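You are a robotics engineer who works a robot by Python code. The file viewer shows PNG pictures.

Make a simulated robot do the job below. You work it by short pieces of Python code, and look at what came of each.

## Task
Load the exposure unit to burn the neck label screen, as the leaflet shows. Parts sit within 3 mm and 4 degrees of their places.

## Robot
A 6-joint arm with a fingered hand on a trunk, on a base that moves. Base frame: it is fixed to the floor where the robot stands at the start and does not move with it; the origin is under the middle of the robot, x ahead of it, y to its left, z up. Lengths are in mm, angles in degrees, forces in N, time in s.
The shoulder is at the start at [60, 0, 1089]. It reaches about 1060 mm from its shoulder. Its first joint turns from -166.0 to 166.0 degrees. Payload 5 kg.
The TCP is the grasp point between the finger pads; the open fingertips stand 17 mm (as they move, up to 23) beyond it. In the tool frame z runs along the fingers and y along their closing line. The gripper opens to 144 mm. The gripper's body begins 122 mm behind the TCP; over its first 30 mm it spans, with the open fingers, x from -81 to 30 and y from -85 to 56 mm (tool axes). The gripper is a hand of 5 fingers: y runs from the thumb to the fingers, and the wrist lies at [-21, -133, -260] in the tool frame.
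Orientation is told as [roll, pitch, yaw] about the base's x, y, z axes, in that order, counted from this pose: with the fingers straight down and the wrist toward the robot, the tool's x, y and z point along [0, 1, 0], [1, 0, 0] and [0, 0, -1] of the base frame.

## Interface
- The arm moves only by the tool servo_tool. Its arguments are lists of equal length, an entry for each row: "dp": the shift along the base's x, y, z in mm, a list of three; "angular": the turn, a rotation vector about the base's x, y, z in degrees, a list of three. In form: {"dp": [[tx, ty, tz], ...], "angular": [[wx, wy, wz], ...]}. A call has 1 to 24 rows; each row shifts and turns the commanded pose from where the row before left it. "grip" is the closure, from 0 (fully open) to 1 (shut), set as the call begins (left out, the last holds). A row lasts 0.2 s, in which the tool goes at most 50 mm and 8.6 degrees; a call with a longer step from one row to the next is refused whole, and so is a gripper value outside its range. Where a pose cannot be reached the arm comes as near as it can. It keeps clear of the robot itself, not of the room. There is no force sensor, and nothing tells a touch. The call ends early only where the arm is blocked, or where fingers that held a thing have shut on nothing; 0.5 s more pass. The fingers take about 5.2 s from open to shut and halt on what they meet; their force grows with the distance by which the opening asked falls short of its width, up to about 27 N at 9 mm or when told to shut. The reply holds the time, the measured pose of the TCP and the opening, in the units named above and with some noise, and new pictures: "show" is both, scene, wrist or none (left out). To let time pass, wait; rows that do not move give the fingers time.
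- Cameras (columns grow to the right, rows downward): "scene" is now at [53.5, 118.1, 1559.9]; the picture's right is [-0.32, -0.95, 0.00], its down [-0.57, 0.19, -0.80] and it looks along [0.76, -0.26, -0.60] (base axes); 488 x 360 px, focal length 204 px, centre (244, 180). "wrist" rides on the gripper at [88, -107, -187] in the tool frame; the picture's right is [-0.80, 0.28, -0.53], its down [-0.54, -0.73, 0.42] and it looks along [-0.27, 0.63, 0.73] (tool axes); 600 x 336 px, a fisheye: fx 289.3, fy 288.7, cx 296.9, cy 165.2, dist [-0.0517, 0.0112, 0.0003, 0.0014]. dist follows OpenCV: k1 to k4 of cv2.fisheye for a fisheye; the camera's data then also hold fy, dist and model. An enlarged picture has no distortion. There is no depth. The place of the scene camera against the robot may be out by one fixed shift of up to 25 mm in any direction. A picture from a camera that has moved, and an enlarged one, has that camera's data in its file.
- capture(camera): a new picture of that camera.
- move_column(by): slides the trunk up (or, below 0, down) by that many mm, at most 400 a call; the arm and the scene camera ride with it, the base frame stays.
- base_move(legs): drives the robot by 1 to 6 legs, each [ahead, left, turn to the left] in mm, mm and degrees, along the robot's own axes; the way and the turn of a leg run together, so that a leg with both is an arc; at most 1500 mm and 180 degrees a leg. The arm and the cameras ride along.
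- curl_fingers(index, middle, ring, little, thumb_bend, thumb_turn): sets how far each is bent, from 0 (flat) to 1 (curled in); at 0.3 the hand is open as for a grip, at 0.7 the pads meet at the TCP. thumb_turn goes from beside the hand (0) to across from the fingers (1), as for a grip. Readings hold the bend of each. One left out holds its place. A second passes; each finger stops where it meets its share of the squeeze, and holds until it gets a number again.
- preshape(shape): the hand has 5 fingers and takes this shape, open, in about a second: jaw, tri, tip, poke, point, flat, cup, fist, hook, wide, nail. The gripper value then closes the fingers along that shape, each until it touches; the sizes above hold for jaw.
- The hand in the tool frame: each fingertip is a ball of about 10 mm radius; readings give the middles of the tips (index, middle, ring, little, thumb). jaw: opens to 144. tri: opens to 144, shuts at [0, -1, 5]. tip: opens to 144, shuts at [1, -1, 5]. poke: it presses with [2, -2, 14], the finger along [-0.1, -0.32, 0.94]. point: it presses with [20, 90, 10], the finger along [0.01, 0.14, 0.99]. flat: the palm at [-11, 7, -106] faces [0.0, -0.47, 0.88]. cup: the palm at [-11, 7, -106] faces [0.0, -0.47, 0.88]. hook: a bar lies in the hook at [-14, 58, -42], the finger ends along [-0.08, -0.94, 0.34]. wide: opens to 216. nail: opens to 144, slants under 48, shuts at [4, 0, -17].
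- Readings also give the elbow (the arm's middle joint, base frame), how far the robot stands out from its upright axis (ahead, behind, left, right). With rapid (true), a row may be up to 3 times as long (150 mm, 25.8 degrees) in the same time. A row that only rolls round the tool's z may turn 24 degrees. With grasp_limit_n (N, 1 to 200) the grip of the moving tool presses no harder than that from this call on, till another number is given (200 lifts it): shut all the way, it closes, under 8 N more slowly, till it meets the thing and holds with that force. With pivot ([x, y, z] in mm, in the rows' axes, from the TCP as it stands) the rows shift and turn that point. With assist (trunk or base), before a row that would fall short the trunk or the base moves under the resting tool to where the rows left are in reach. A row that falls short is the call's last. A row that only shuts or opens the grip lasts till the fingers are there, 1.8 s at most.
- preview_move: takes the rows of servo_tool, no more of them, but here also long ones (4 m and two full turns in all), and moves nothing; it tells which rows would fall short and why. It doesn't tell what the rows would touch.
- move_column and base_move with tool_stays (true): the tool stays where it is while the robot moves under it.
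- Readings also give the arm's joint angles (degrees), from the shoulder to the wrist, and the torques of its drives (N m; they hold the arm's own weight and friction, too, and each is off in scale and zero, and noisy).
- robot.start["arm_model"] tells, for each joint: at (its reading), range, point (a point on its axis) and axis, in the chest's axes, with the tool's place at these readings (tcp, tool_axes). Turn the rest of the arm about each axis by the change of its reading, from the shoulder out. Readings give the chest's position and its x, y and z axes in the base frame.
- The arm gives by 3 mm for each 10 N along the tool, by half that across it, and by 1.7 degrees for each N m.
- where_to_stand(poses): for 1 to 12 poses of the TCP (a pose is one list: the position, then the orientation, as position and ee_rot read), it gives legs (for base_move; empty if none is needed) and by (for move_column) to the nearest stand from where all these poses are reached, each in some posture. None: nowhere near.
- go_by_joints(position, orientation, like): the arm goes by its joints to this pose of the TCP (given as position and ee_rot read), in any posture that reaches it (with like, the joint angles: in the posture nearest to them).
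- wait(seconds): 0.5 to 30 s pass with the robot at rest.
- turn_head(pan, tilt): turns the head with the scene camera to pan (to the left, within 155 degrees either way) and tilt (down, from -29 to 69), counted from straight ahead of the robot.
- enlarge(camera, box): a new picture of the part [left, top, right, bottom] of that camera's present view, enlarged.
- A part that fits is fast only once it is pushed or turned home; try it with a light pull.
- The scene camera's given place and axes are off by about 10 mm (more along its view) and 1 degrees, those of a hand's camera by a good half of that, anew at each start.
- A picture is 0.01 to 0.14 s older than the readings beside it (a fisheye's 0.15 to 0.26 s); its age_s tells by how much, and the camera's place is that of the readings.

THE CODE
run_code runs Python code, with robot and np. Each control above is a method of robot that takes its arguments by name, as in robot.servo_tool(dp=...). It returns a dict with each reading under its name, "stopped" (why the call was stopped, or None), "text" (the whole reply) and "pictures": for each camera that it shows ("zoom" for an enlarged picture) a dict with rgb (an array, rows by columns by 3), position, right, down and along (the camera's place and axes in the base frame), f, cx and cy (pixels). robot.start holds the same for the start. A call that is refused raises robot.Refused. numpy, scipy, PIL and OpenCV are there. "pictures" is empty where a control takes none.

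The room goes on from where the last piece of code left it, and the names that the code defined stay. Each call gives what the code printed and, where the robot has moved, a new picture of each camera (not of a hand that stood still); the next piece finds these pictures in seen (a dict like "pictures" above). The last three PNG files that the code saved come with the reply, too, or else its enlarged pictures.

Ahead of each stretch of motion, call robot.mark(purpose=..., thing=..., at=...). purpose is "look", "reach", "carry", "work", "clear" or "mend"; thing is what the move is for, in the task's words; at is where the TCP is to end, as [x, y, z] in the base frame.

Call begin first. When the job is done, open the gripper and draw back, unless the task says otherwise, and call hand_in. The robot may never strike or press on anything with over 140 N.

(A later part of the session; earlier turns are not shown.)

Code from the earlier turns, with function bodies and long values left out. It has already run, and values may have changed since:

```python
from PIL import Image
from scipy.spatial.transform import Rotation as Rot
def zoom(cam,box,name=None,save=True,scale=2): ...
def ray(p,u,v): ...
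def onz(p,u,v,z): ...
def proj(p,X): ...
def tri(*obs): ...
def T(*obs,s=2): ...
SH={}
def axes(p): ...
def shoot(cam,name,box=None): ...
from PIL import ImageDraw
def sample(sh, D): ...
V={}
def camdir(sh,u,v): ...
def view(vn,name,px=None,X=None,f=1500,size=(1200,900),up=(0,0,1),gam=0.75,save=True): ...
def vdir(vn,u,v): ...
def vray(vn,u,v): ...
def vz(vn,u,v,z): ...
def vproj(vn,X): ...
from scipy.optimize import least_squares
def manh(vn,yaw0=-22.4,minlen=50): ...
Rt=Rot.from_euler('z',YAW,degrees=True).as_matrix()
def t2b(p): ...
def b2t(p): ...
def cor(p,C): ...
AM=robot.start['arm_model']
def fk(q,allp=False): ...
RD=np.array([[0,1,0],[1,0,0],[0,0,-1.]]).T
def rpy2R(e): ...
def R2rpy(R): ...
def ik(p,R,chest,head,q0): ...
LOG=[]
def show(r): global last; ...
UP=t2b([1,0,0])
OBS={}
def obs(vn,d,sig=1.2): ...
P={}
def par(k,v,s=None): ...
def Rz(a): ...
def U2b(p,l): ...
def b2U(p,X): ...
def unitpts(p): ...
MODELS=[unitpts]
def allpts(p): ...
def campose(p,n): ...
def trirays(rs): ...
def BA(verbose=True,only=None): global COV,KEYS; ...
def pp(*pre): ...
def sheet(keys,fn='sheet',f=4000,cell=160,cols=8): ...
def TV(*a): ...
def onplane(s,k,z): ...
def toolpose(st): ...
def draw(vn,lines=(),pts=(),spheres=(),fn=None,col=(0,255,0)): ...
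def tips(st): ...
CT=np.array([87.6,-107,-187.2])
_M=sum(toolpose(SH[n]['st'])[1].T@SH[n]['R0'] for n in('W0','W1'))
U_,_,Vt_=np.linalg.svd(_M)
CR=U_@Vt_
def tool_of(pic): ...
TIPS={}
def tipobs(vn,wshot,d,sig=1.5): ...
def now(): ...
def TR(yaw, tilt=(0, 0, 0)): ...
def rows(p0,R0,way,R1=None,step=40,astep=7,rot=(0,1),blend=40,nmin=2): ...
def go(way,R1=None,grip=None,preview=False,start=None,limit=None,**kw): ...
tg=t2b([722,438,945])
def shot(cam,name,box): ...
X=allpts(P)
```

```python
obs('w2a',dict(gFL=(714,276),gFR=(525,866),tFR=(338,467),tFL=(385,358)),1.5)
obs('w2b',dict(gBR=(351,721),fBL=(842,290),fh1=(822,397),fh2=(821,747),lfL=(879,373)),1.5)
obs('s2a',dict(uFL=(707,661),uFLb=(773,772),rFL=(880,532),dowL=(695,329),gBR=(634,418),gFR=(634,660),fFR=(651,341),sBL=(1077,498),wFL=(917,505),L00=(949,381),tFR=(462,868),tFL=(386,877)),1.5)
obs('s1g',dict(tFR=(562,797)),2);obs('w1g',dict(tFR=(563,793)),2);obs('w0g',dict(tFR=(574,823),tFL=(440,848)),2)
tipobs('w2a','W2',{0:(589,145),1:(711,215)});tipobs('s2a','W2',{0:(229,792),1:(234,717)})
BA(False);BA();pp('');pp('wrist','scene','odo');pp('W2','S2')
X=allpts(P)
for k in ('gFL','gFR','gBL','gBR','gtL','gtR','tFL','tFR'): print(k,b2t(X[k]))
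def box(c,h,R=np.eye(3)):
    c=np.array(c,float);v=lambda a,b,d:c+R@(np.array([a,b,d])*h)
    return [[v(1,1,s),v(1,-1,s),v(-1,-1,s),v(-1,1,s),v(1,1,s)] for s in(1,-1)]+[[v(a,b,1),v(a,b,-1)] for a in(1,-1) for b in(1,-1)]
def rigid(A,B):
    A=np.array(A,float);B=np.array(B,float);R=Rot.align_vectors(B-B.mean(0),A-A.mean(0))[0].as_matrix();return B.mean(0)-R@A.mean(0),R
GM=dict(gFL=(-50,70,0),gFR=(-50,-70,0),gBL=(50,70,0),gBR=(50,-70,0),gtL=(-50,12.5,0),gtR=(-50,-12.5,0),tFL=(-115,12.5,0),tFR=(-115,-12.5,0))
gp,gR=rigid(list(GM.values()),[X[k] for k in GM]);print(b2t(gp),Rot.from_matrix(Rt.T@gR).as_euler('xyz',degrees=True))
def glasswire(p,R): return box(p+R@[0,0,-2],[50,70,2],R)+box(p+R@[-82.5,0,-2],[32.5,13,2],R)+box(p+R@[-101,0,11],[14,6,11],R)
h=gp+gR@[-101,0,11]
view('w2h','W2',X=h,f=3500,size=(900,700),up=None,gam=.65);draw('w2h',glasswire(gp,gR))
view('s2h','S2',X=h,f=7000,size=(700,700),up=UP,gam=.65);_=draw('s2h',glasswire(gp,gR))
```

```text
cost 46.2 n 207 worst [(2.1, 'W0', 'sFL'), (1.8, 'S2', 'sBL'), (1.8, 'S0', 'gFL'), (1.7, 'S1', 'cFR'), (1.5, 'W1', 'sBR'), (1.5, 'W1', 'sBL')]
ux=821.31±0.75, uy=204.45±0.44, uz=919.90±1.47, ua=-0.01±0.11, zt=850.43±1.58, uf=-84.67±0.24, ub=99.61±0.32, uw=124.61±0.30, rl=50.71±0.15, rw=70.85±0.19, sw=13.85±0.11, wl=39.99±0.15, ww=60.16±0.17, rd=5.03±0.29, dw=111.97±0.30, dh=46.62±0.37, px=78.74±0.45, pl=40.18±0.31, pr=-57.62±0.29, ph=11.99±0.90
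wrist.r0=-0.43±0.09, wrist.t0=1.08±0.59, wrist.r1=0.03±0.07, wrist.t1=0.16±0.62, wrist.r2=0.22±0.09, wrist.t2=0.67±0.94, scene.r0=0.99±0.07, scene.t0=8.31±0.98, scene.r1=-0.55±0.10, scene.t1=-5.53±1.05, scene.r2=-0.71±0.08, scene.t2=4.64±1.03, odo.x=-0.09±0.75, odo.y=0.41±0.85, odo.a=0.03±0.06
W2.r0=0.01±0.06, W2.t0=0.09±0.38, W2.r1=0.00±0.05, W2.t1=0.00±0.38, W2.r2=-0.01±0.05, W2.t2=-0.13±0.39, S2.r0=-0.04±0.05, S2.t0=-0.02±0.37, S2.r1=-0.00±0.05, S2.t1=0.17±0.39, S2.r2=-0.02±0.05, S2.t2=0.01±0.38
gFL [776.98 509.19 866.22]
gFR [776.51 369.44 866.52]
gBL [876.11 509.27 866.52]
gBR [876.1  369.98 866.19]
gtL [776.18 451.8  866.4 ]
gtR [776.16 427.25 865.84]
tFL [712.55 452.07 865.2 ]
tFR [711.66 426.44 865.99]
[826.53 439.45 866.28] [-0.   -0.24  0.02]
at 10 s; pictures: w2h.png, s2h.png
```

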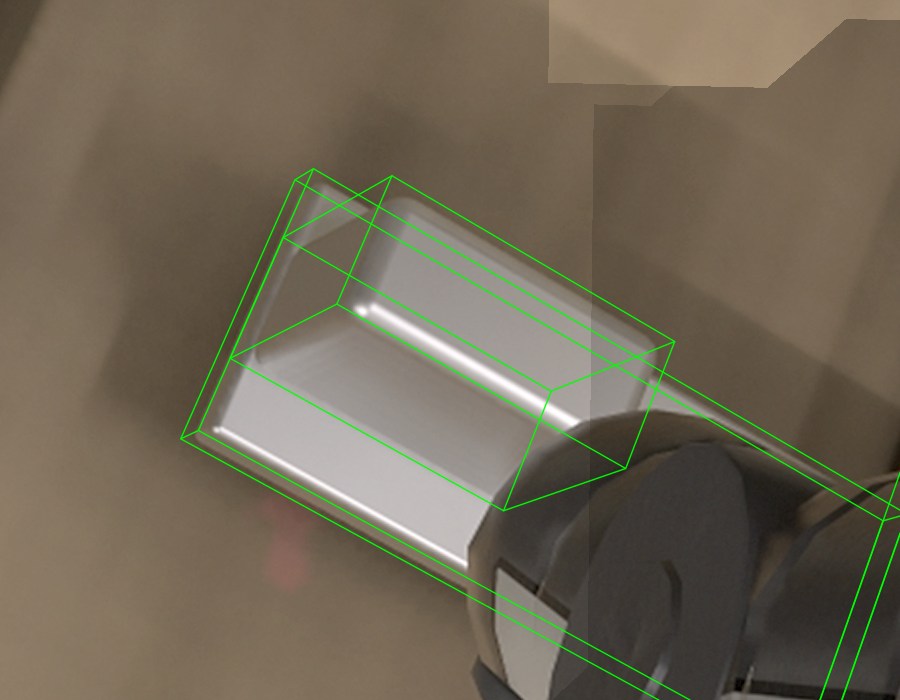

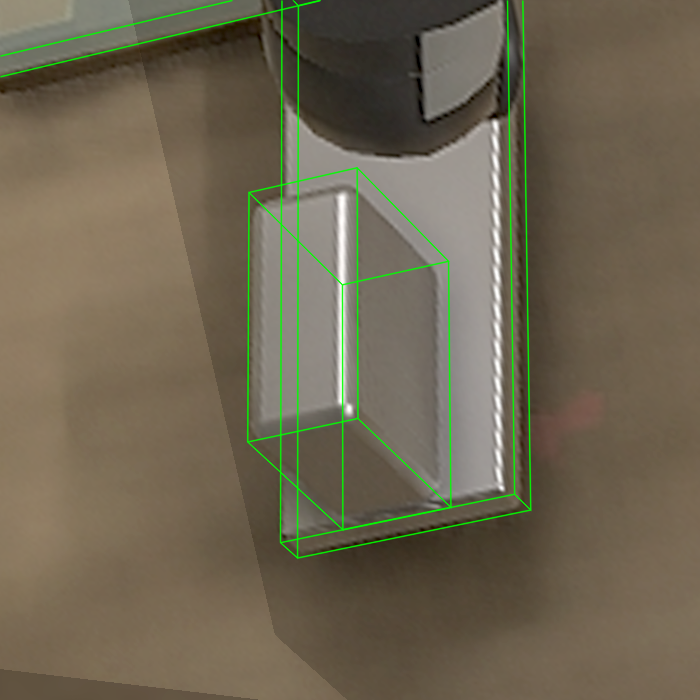

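```python
tg=t2b([725.4,439.6,884.5])
robot.mark(purpose='reach',thing='glass plate, by its handle',at=tg.tolist())
go([tg],TR(90),grip=0.78,step=20)
def grip(g,n=1,limit=None):
    a=dict(dp=[[0,0,0]]*n,angular=[[0,0,0]]*n,grip=g)
    if limit: a['grasp_limit_n']=limit
    r=show(robot.servo_tool(**a));LOG[-1]['cam']=now();print('  cam-derived',b2t(LOG[-1]['cam'][0]));return r
grip(1.0)
shot('wrist','W3',[230,150,400,336]);shot('scene','S3',[60,250,160,325])
view('w3h','W3',X=h+t2b([30,0,0]),f=1700,size=(1000,900),up=None,gam=.65);draw('w3h',glasswire(gp,gR))
view('s3h','S3',X=h+t2b([30,0,0]),f=4500,size=(1000,800),up=UP,gam=.65);_=draw('s3h',glasswire(gp,gR))
```

```text
stop None t 11.4 pos [835.3, 143.8, 884.9] tab [725.2 438.7 884.9] rot [0.1, 0.1, 68.7] w 32.3 tri
  q [-34.7, 1.0, 0.0, 119.8, 30.1, 52.6, -96.7] tq [0.94, -19.17, 0.28, -14.67, 1.83, 0.24, -0.06] chest [343.8, -65.9, 968.1] base [345.2, -65.1, -20.9]
  tips [[11.8, 26.1, 6.3], [-13.1, 25.9, 4.6], [-35.2, -9.5, -77.5], [-50.8, -11.5, -88.3], [0.2, -27.6, 3.6]] bend [0.61, 0.61, 0.95, 0.96, 0.61, 1.0]
  cam-derived [726.23 438.61 885.1 ] err [ 0.83 -0.99  0.6 ] rot err [-0.27  0.13 -0.1 ]
stop None t 13.3 pos [835.4, 143.7, 885.1] tab [725.4 438.6 885.1] rot [0.1, 0.0, 68.6] w 7.9 tri
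  q [-34.7, 0.9, 0.0, 119.8, 30.2, 52.6, -96.8] tq [0.52, -18.05, 0.66, -15.28, 1.85, 0.33, -0.04] chest [343.8, -65.9, 968.0] base [345.2, -65.1, -20.9]
  tips [[12.5, 11.2, 4.0], [-11.9, 11.9, 5.0], [-34.9, -10.0, -87.4], [-51.0, -9.7, -96.4], [-0.1, -14.9, 3.7]] bend [0.69, 0.69, 0.99, 1.0, 0.67, 1.0]
  cam-derived [726.35 438.49 885.26]
at 13 s; pictures: scene, wrist, w3h.png, s3h.png
```

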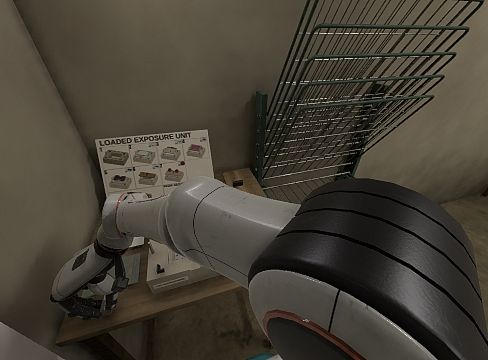

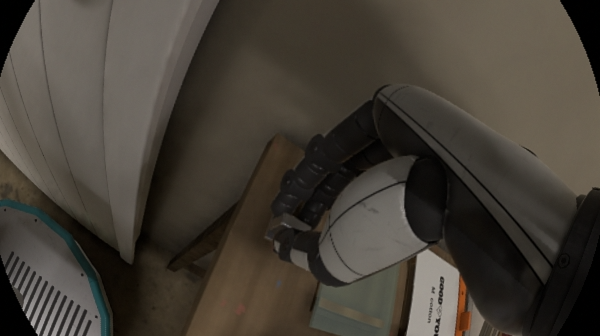

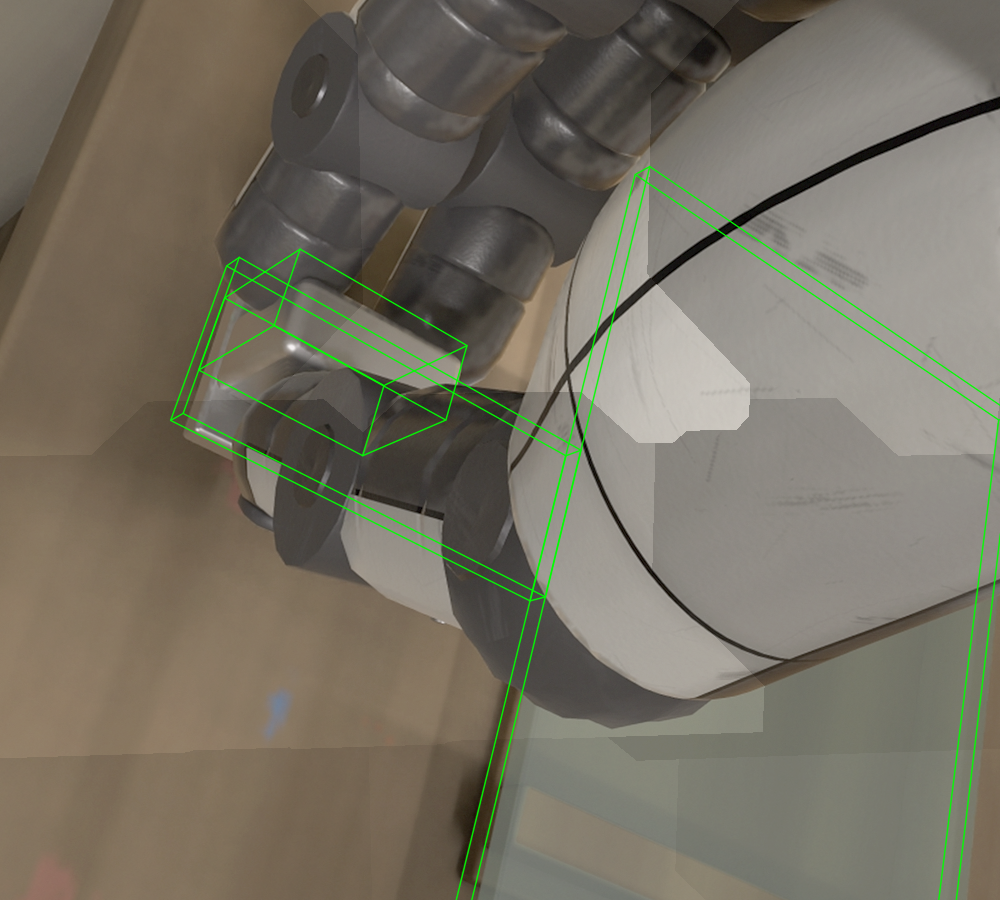

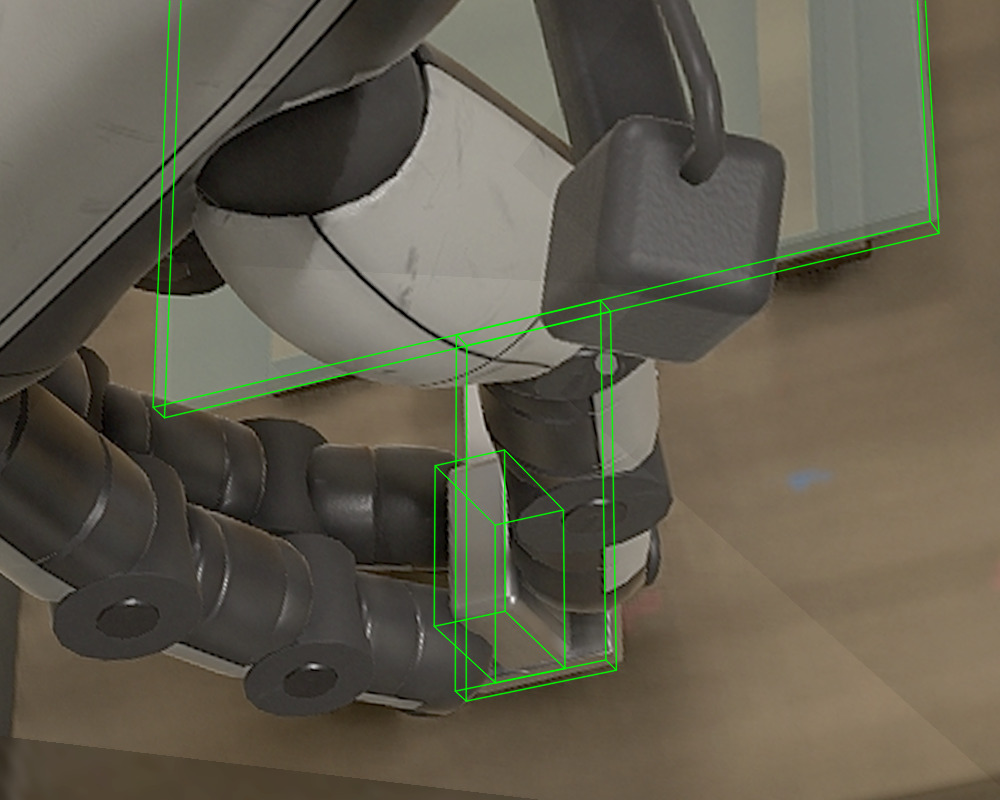

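```python
robot.mark(purpose='carry',thing='glass plate to the recess of the exposure unit',at=t2b([720,205,938]).tolist())
p,R=now()
go([p+[0,0,20]],step=8)
def quick(n,wbox,sbox):
    if wbox: shot('wrist','W'+n,wbox)
    if sbox: shot('scene','S'+n,sbox)
quick('4',[230,170,430,336],[60,245,160,320])
gp2=gp+[0,0,20]
view('w4','W4',X=gp2+t2b([-40,-30,0]),f=1500,size=(1200,900),up=None,gam=.65);draw('w4',glasswire(gp2,gR))
view('s4','S4',X=gp2+t2b([-40,0,0]),f=3800,size=(1100,900),up=UP,gam=.65);_=draw('s4',glasswire(gp2,gR))
```

```text
stop None t 14.4 pos [835.6, 145.1, 904.7] tab [725.  440.  904.7] rot [0.2, 0.1, 68.6] w 7.4 tri
  q [-34.6, -0.3, 0.0, 118.0, 27.4, 55.4, -94.8] tq [1.12, -18.41, 0.44, -16.31, 1.81, 0.2, -0.01] chest [343.8, -65.9, 968.0] base [345.2, -65.1, -20.9]
  tips [[12.5, 11.2, 4.0], [-12.0, 13.8, 5.0], [-35.2, -5.7, -92.6], [-51.2, -8.1, -100.0], [-0.1, -14.9, 3.7]] bend [0.69, 0.69, 1.0, 1.0, 0.67, 1.0]
  cam-derived [725.55 437.99 905.07] err [-0.8  -0.5  -0.19] rot err [0.01 0.07 0.19]
at 14 s; pictures: scene, wrist, w4.png, s4.png
```

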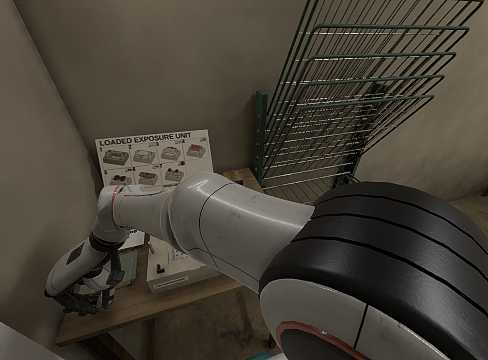

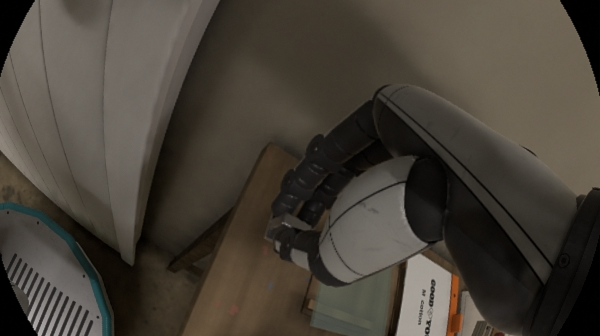

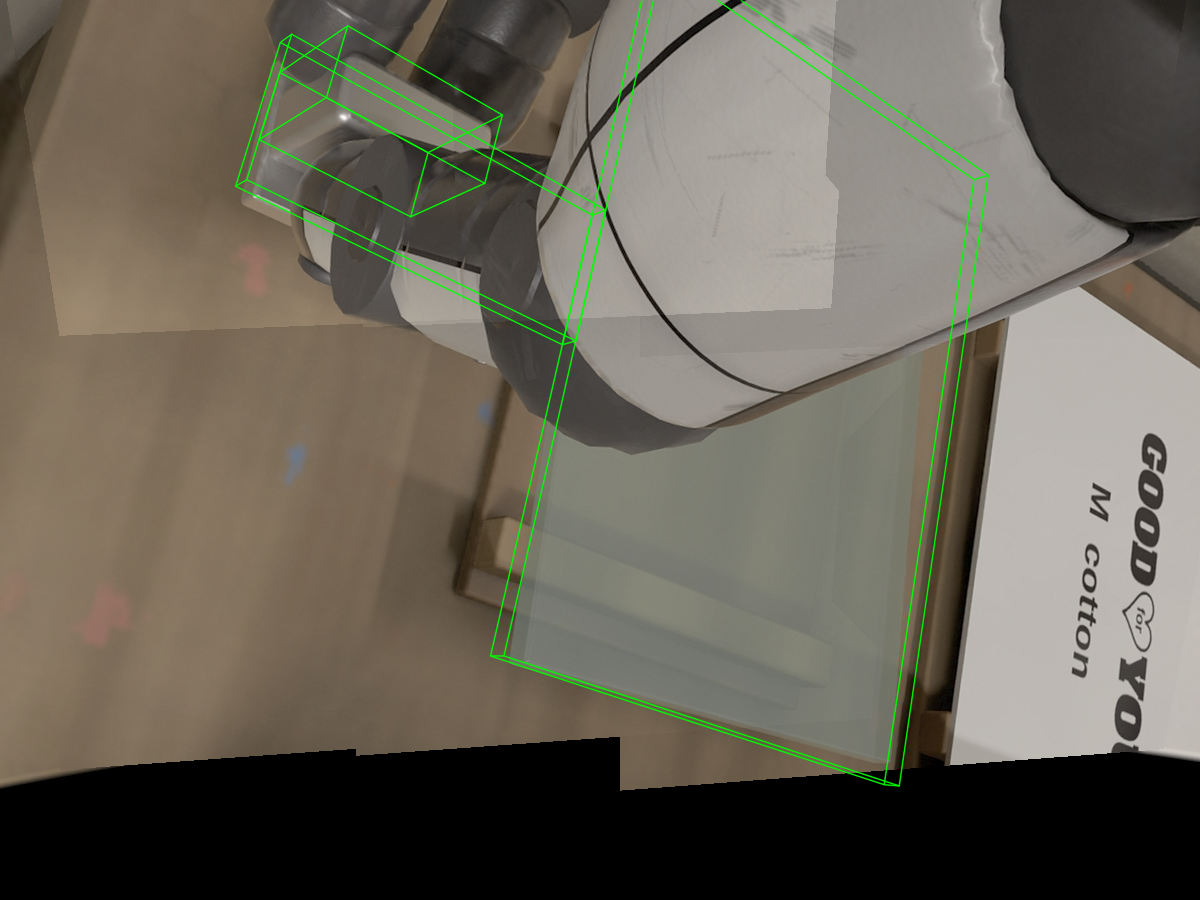

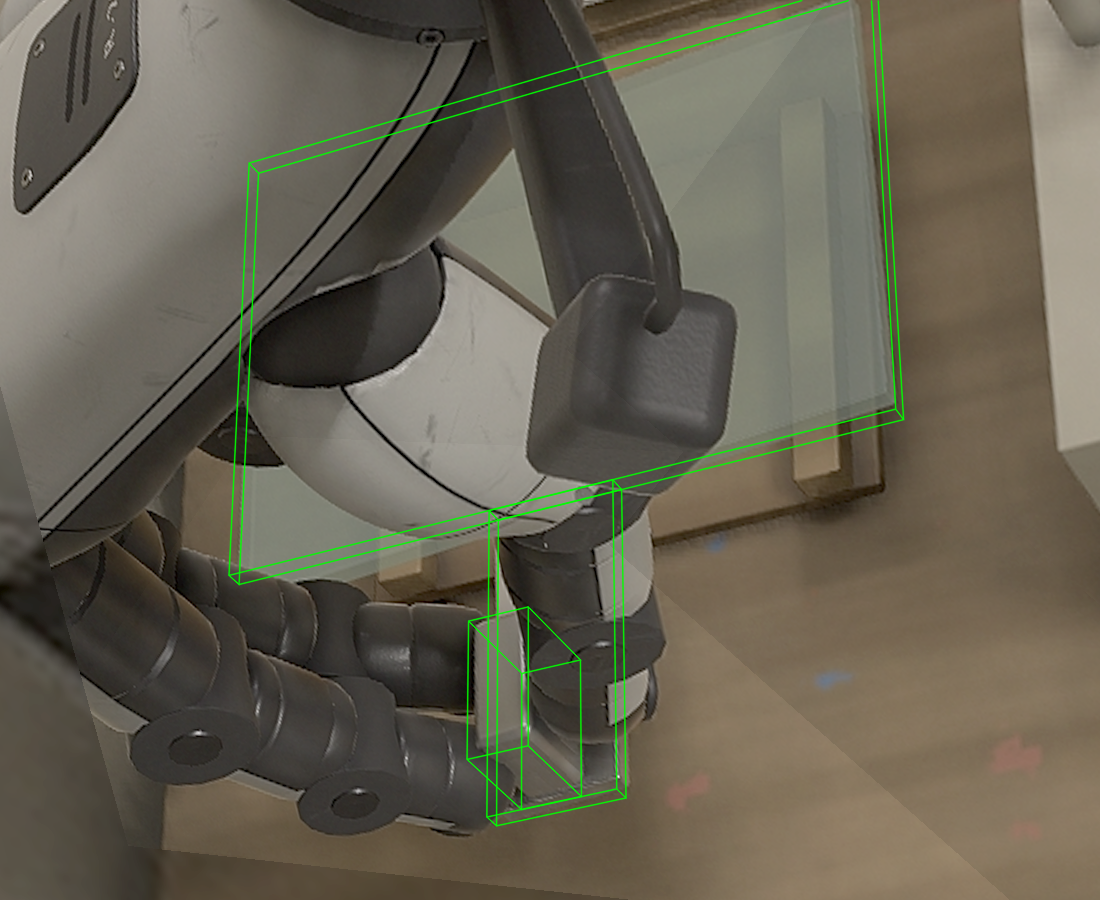

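```python
def fitpose(p0,R0,ptobs,lnobs=(),prior=(30,20),verbose=True):
    def pose(x): return p0+Rt@x[:3],Rot.from_rotvec(Rt@np.radians(x[3:])).as_matrix()@R0
    PO=[(vray(vn,*px),np.array(m,float)) for vn,m,px in ptobs];LO=[(vray(vn,*px),np.array(a,float),np.array(b,float)) for vn,a,b,px in lnobs]
    def res(x):
        p,R=pose(x);out=[]
        for (o,d),m in PO: out+=list(np.cross(p+R@m-o,d))
        for (o,d),a,b in LO:
            n=np.cross(d,R@(b-a));out.append((p+R@a-o)@n/np.linalg.norm(n))
        return np.r_[np.array(out)/.3,x[:3]/prior[0],x[3:]/prior[1]]
    s=least_squares(res,np.zeros(6),loss='soft_l1',f_scale=2);p,R=pose(s.x)
    if verbose:
        print('pose',b2t(p),'rpy',Rot.from_matrix(Rt.T@R).as_euler('xyz',degrees=True),'sd',np.sqrt(np.diag(np.linalg.inv(s.jac.T@s.jac))))
        print(' res',(np.linalg.norm(s.fun[:3*len(PO)].reshape(-1,3),axis=1)*.3).round(1),(s.fun[3*len(PO):-6]*.3).round(1))
    return p,R
gp4,gR4=fitpose(gp2,gR,[('w4',(-50,-70,0),(523,660)),('w4',(-50,-70,-4),(509,660)),('w4',(50,-70,0),(888,762)),('w4',(-114.5,-12.5,0),(252,198)),('s4',(-50,-70,0),(886,396)),('s4',(-50,-70,-4),(893,404)),('s4',(-50,70,0),(241,580))],[('w4',(50,-70,0),(50,70,0),(922,355)),('w4',(-50,-70,-4),(-50,70,-4),(556,432)),('s4',(50,-70,0),(-50,-70,0),(855,10)),('s4',(50,-70,0),(50,70,0),(620,79))])
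print('far edge bottom',b2t(gp4+gR4@[50,70,-4]),b2t(gp4+gR4@[50,-70,-4]))
draw('w4',glasswire(gp4,gR4));_=draw('s4',glasswire(gp4,gR4))
```

```text
pose [828.56 442.75 878.53] rpy [-2.21  3.43  2.44] sd [0.79 0.29 0.95 0.4  0.29 0.2 ]
 res [0.6 0.5 0.  2.  1.3 1.3 3.4] [ 0.5 -1.6 -1.   0.2]
far edge bottom [875.05 514.6  868.86] [881.34 374.84 874.24]
at 14 s; pictures: w4.png, s4.png
```

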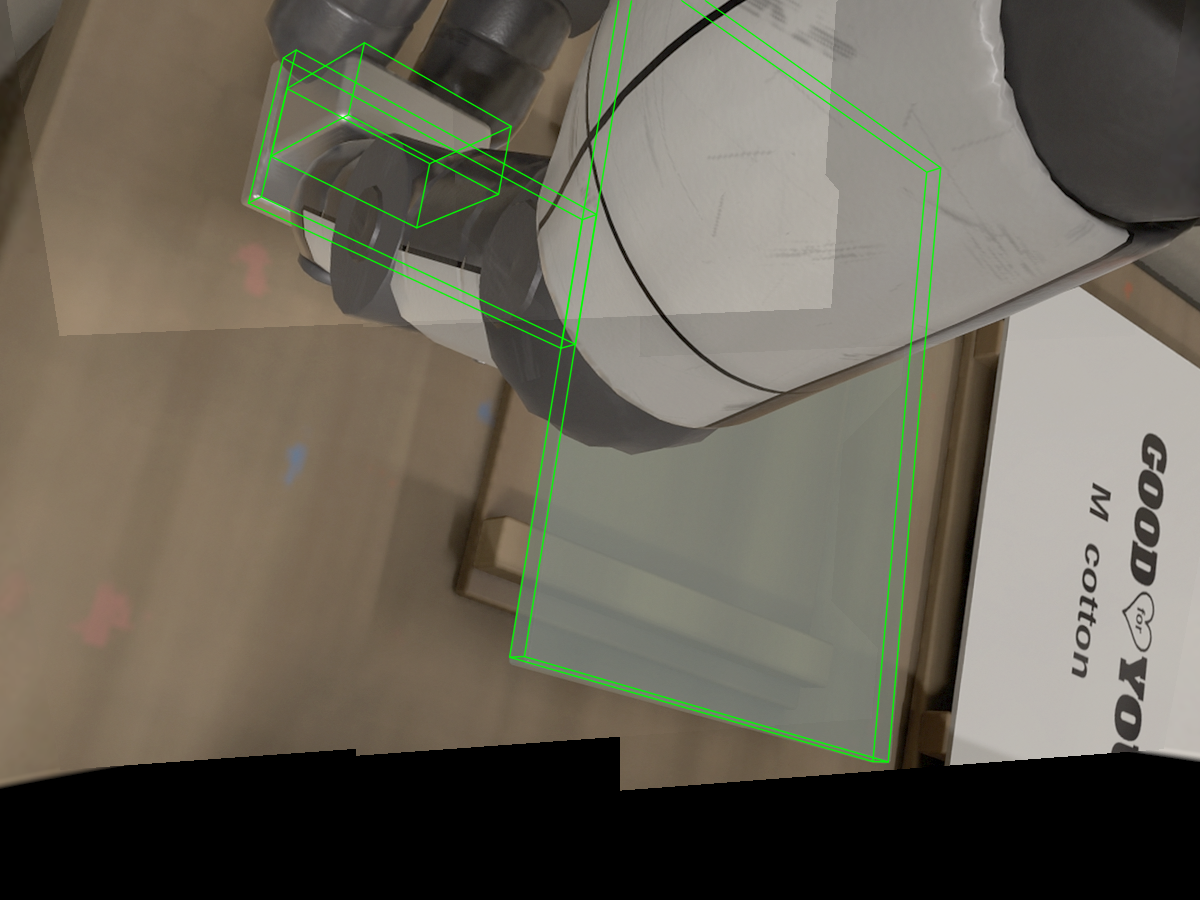

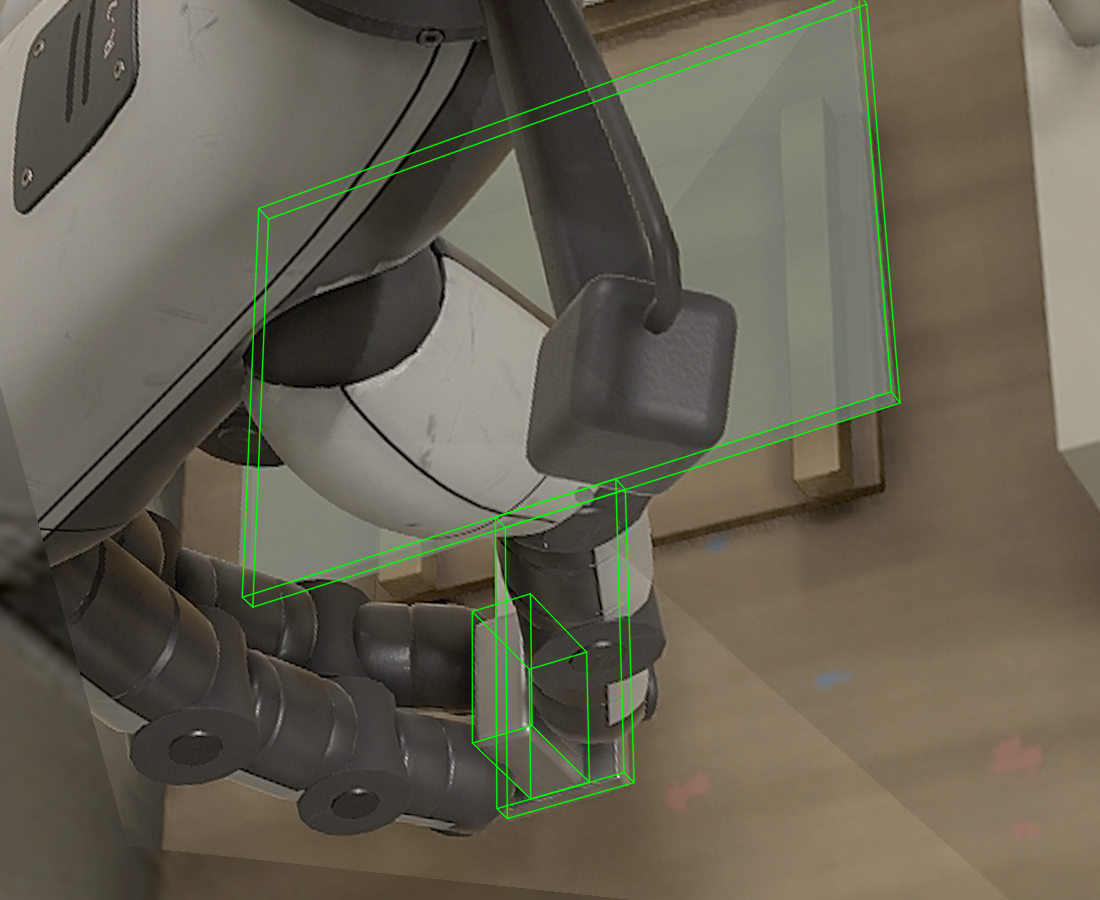

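```python
def crops(items,fn='c',cell=300,cols=4,wire=(),gam=.7,stretch=True):
    # items: (shot, X, f, label); pick coordinates are given on the whole sheet via SP()
    rws=(len(items)+cols-1)//cols;im=Image.new('RGB',(min(cols,len(items))*cell,rws*cell));dr=ImageDraw.Draw(im)
    for i,(s,Xp,f,lab) in enumerate(items):
        w=view(f'{fn}{i}',s,X=Xp,f=f,size=(cell,cell),up=None if s[0]=='W' else UP,save=False,gam=gam)
        if stretch:
            lo,hi=np.percentile(w['rgb'],[1,99.5]);w['rgb']=np.clip((w['rgb']-lo)/(hi-lo+1)*235+10,0,255).astype('u1')
        a=draw(f'{fn}{i}',wire,fn='/tmp/_t') if len(wire) else w['rgb']
        x0,y0=i%cols*cell,i//cols*cell;im.paste(Image.fromarray(a),(x0,y0));c=np.array([x0+cell/2-.5,y0+cell/2-.5])
        dr.ellipse([c[0]-1.5,c[1]-1.5,c[0]+1.5,c[1]+1.5],fill=(255,0,0))
        dr.text((x0+3,y0+2),f'{s} {lab}',fill=(255,255,0));dr.rectangle([x0,y0,x0+cell,y0+cell],outline=(0,0,0))
    im.save(fn+'.png');V[fn]=dict(cell=cell,cols=cols)
def SP(fn,x,y):
    c,n=V[fn]['cell'],V[fn]['cols'];return f'{fn}{int(y//c)*n+int(x//c)}',(x%c,y%c)
def PO(fn,m,x,y): a,b=SP(fn,x,y);return (a,m,b)
def LO(fn,m1,m2,x,y): a,b=SP(fn,x,y);return (a,m1,m2,b)
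G=lambda m:gp4+gR4@np.array(m,float)
crops([('W4',G(GM[k]),3000,k) for k in('gFR','gBR','tFR')]+[('W4',X['fFR']*.7+X['fFL']*.3,3000,'film edge')]+[('S4',G(GM[k]),6000,k) for k in('gFR','gBR','gFL','tFR')]+[('S4',X[k],6000,k) for k in('uFL','uFLb','dowL','fFR')])
```

```text
at 14 s; pictures: c.png
```

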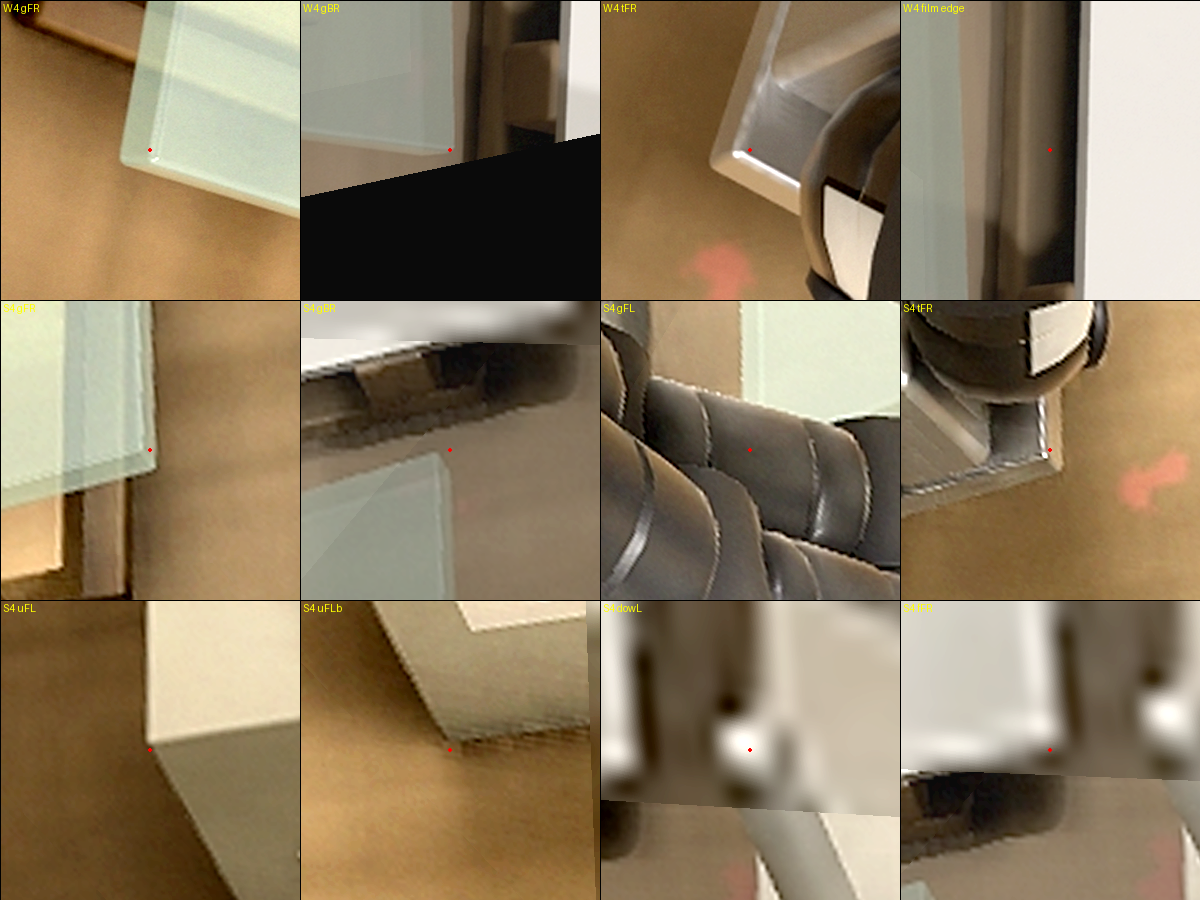

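```python
old=SH['W4']['o0'].copy()
quick('4',[210,170,520,336],[60,215,210,320]);print(old,SH['W4']['o0'])
def statwire(p=None):
    X=allpts(p or P);L=lambda *k:[X[a] for a in k]
    return [L('uFL','uFR','uBR','uBL','uFL','uFLb','uFRb','uFR'),L('sFL','sBL','rFL','rBL','rBR','rFR','sBR','sFR'),L('wFL','wFR','wBR','wBL','wFL')]
def L(*k): return [X[a] for a in k]
view('w4','W4',px=(370,275),f=1250,size=(1400,700),up=None,gam=.65);draw('w4',[L('fFL','fFR','fBR','fBL','fFL'),L('lfTL','lfL','lfR')],pts=[X[k] for k in('fh1','fh2')]+[vz('w2a',*q,P['zt']) for q in((224,802),(399,679),(149,778),(378,515))])
view('s4','S4',px=(135,270),f=2200,size=(1200,900),up=UP,gam=.65);_=draw('s4',[L('fFL','fFR','fBR','fBL','fFL')]+statwire(),pts=[X['dowL']]+[vz('w2a',*q,P['zt']) for q in((224,802),(399,679),(149,778),(378,515))])
```

```text
[ 715.6   75.6 1092.9] [ 715.6   75.6 1092.9]
at 14 s; pictures: w4.png, s4.png
```

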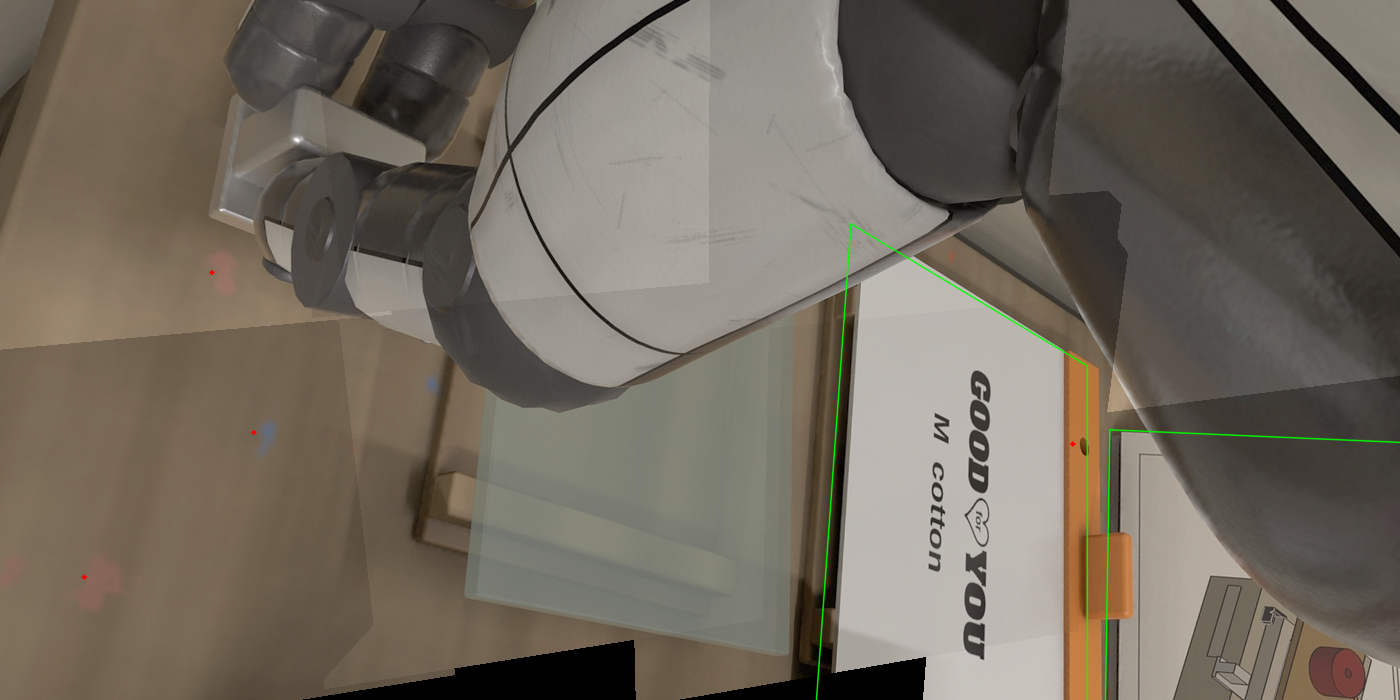

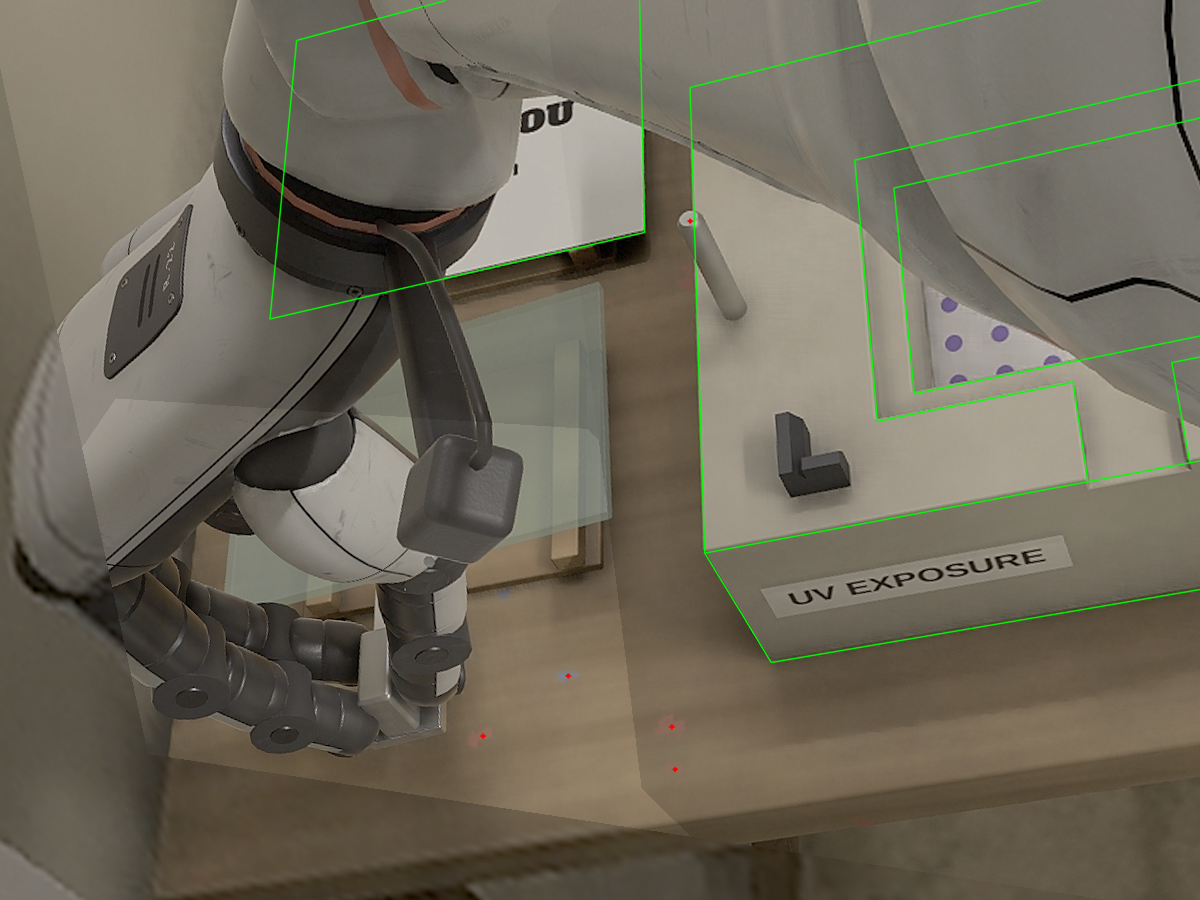

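```python
SPOT={k:vz('w2a',*q,P['zt']) for k,q in dict(big=(224,802),blue=(399,679),sm=(149,778),tab=(378,515)).items()}
def resect(name,ptobs,lnobs=(),prior=(1.5,.5)):
    sh=SH[name];R0,o0=campose(P,name);X=allpts(P);X.update(SPOT)
    g=lambda m:X[m] if isinstance(m,str) else np.array(m,float)
    A=[(vdir(vn,*px),g(m)) for vn,m,px in ptobs];B=[(vdir(vn,*px),g(a),g(b)) for vn,a,b,px in lnobs]
    def pose(x): return o0+Rt@x[:3],Rot.from_rotvec(Rt@np.radians(x[3:])).as_matrix()@R0
    def res(x):
        o,R=pose(x);out=[]
        for d,m in A: out+=list(np.cross(m-o,R@d))
        for d,a,b in B:
            n=np.cross(R@d,b-a);out.append((a-o)@n/np.linalg.norm(n))
        return np.r_[np.array(out)/.25,x[:3]/prior[0],x[3:]/prior[1]]
    s=least_squares(res,np.zeros(6),loss='soft_l1',f_scale=2);sh['o'],sh['R']=pose(s.x)
    print(name,'shift',s.x,'res',(np.linalg.norm(s.fun[:3*len(A)].reshape(-1,3),axis=1)*.25).round(1),(s.fun[3*len(A):-6]*.25).round(1))
def D(vn,M=None,**k): return [(vn,a if M is None else M[a],b) for a,b in k.items()]
def truetool(name):
    sh=SH[name];P_={k:v for k,v in P.items() if not k.startswith(name+'.')};R0,o0=campose(P_,name);p,R=tool_of(name);A=sh['R']@R0.T
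    return sh['o']+A@(p-o0),A@R
resect('W4',D('w4',big=(99,584),blue=(267,437),tab=(222,274),fh1=(1084,447),fBL=(1099,368),lfL=(1121,433)))
resect('S4',D('s4',uFL=(705,549),uFLb=(771,659),rFL=(878,416),dowL=(688,218)),prior=(1,.1))
GM.update(gFRb=(-50,-70,-4),gBRb=(50,-70,-4),gFLb=(-50,70,-4))
gp4,gR4=fitpose(gp2,gR,D('w4',GM,gFR=(478,598),gFRb=(465,597),gBR=(789,655),tFR=(217,213))+D('s4',GM,gFR=(607,513),gBR=(599,283)),[('w4',GM['gBR'],GM['gBL'],(794,330)),('s4',GM['gFL'],GM['gBL'],(227,560))])
print('far edge bottom',b2t(gp4+gR4@[50,70,-4]),b2t(gp4+gR4@[50,-70,-4]),'handle',b2t(gp4+gR4@[-101,0,0]),'true tcp',b2t(truetool('W4')[0]))
draw('w4',glasswire(gp4,gR4));_=draw('s4',glasswire(gp4,gR4))
```

```text
W4 shift [-0.53  0.36 -2.5   0.09  0.23  0.07] res [0.4 0.1 0.6 0.2 0.2 0.2] []
S4 shift [-0.39  0.14 -0.46  0.05  0.07 -0.07] res [0.2 0.1 0.4 0.5] []
pose [823.29 442.53 879.75] rpy [-1.99  4.1   3.55] sd [0.7  0.29 0.82 0.34 0.32 0.16]
 res [0.3 0.3 0.8 0.8 1.5 1.2] [0.4 0.6]
far edge bottom [868.28 515.27 869.77] [877.3  375.65 874.61] handle [722.75 436.28 886.98] true tcp [724.15 438.74 902.41]
at 14 s; pictures: w4.png, s4.png
```

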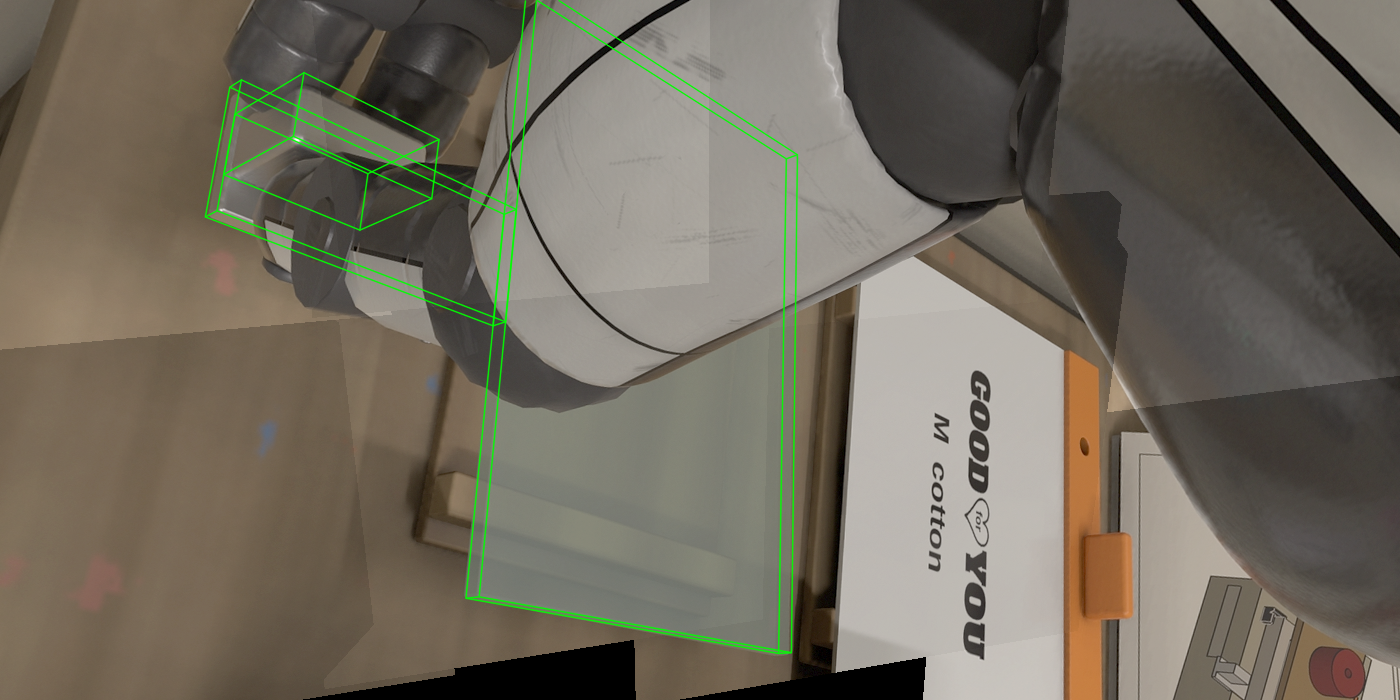

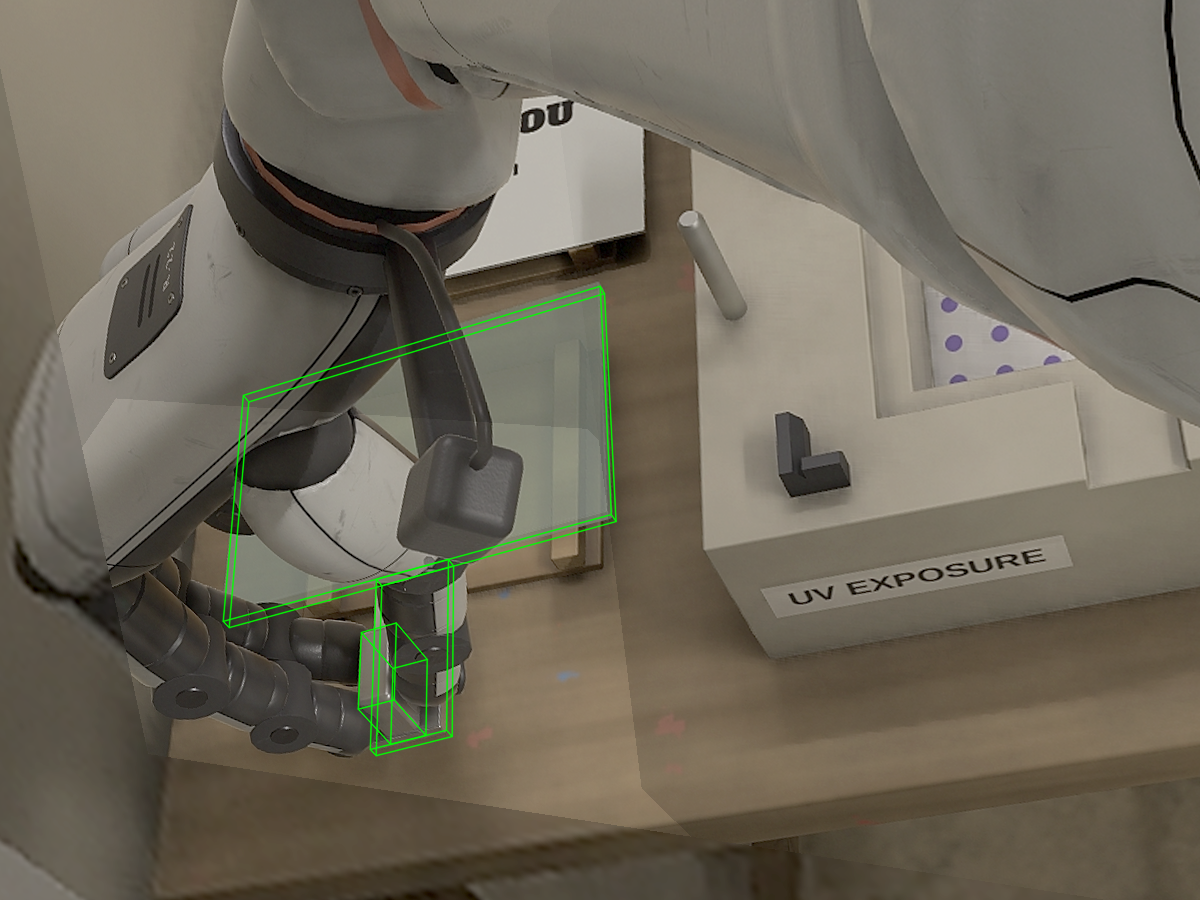

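```python
def joint(p0,R0,sp,op,sl=(),ol=(),prior=(30,20),wprior=(1.2,.4),sprior=(.7,.08),sig=.25):
    X=allpts(P);X.update(SPOT);g=lambda m:X[m] if isinstance(m,str) else np.array(m,float)
    names=sorted({V[o[0]]['shot'] for o in list(sp)+list(op)+list(sl)+list(ol)});C0={n:campose(P,n) for n in names}
    def unpack(x):
        C={n:(C0[n][1]+Rt@x[6+6*i:9+6*i],Rot.from_rotvec(Rt@np.radians(x[9+6*i:12+6*i])).as_matrix()@C0[n][0]) for i,n in enumerate(names)}
        return p0+Rt@x[:3],Rot.from_rotvec(Rt@np.radians(x[3:6])).as_matrix()@R0,C
    pr=np.repeat(np.r_[prior,np.concatenate([wprior if n[0]=='W' else sprior for n in names])],3)
    A=[(V[vn]['shot'],vdir(vn,*px),g(m),i>=len(sp)) for i,(vn,m,px) in enumerate(list(sp)+list(op))]
    B=[(V[vn]['shot'],vdir(vn,*px),g(a),g(b),i>=len(sl)) for i,(vn,a,b,px) in enumerate(list(sl)+list(ol))]
    def res(x):
        p,R,C=unpack(x);out=[]
        for n,d,m,mv in A: out+=list(np.cross((p+R@m if mv else m)-C[n][0],C[n][1]@d))
        for n,d,a,b,mv in B:
            if mv: a,b=p+R@a,p+R@b
            nn=np.cross(C[n][1]@d,b-a);out.append((a-C[n][0])@nn/np.linalg.norm(nn))
        return np.r_[np.array(out)/sig,x/pr]
    s=least_squares(res,np.zeros(len(pr)));s=least_squares(res,s.x,loss='soft_l1',f_scale=2.5)
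    p,R,C=unpack(s.x)
    for i,n in enumerate(names): SH[n]['o'],SH[n]['R']=C[n];print(n,'shift',s.x[6+6*i:12+6*i])
    print('pose',b2t(p),'in unit',b2U(P,p),'rpy',Rot.from_matrix(Rz(P['ua']).T@Rt.T@R).as_euler('xyz',degrees=True),'sd',np.sqrt(np.diag(np.linalg.inv(s.jac.T@s.jac)))[:6])
    print(' res',(np.linalg.norm(s.fun[:3*len(A)].reshape(-1,3),axis=1)*sig).round(1),(s.fun[3*len(A):3*len(A)+len(B)]*sig).round(1))
    return p,R
gp4,gR4=joint(gp2,gR,D('w4',big=(99,584),blue=(267,437),tab=(222,274),fh1=(1084,447),fBL=(1099,368),lfL=(1121,433))+D('s4',uFL=(705,549),uFLb=(771,659),rFL=(878,416),dowL=(688,218)),D('w4',GM,gFR=(478,598),gFRb=(465,597),gBR=(789,655),tFR=(217,213))+D('s4',GM,gFR=(607,513),gBR=(599,283),tFR=(442,728)),ol=[('w4',GM['gBR'],GM['gBL'],(794,330)),('s4',GM['gFL'],GM['gBL'],(227,560))])
def RU(): return Rt@Rz(P['ua'])
def aim(op,oR,tp,tR,cur=None):
    # the tool pose (as read) that brings the held thing from (op,oR) to (tp,tR)
    p,R=cur or now();A=tR@oR.T;return tp+A@(p-op),A@R
pt,Rg=aim(gp4,gR4,U2b(P,[0,0,16]),RU());print(b2t(pt),R2rpy(Rg))
p,R=now();way=[t2b([722,436,1022]),t2b([*b2t(pt)[:2],1022]),pt]
go(way,Rg,preview=True,step=25,blend=45,rot=(0,.5))
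```

```text
S4 shift [ 0.12  0.41 -0.6  -0.02  0.09 -0.02]
W4 shift [-0.4   1.72  0.58 -0.3   0.43  0.06]
pose [823.55 442.46 880.15] in unit [  2.21 238.01 -39.75] rpy [-2.44  4.18  3.36] sd [0.57 0.28 0.7  0.21 0.19 0.12]
 res [0.5 0.4 0.9 0.  0.3 0.2 0.4 0.3 0.5 0.5 0.2 0.3 0.4 0.5 0.7 0.3 0.2] [0.1 0.2]
[721.65 204.98 953.64] [-3.82 -2.51 65.25]
19 rows every row is in reach
fingertips at the last pose, as now bent (base frame): [[740.0, -55.0, 948.0], [764.0, -64.0, 950.0], [769.0, -92.0, 1048.0], [783.0, -101.0, 1056.0], [741.0, -84.0, 950.0]]
at 14 s; pictures: scene, wrist
```

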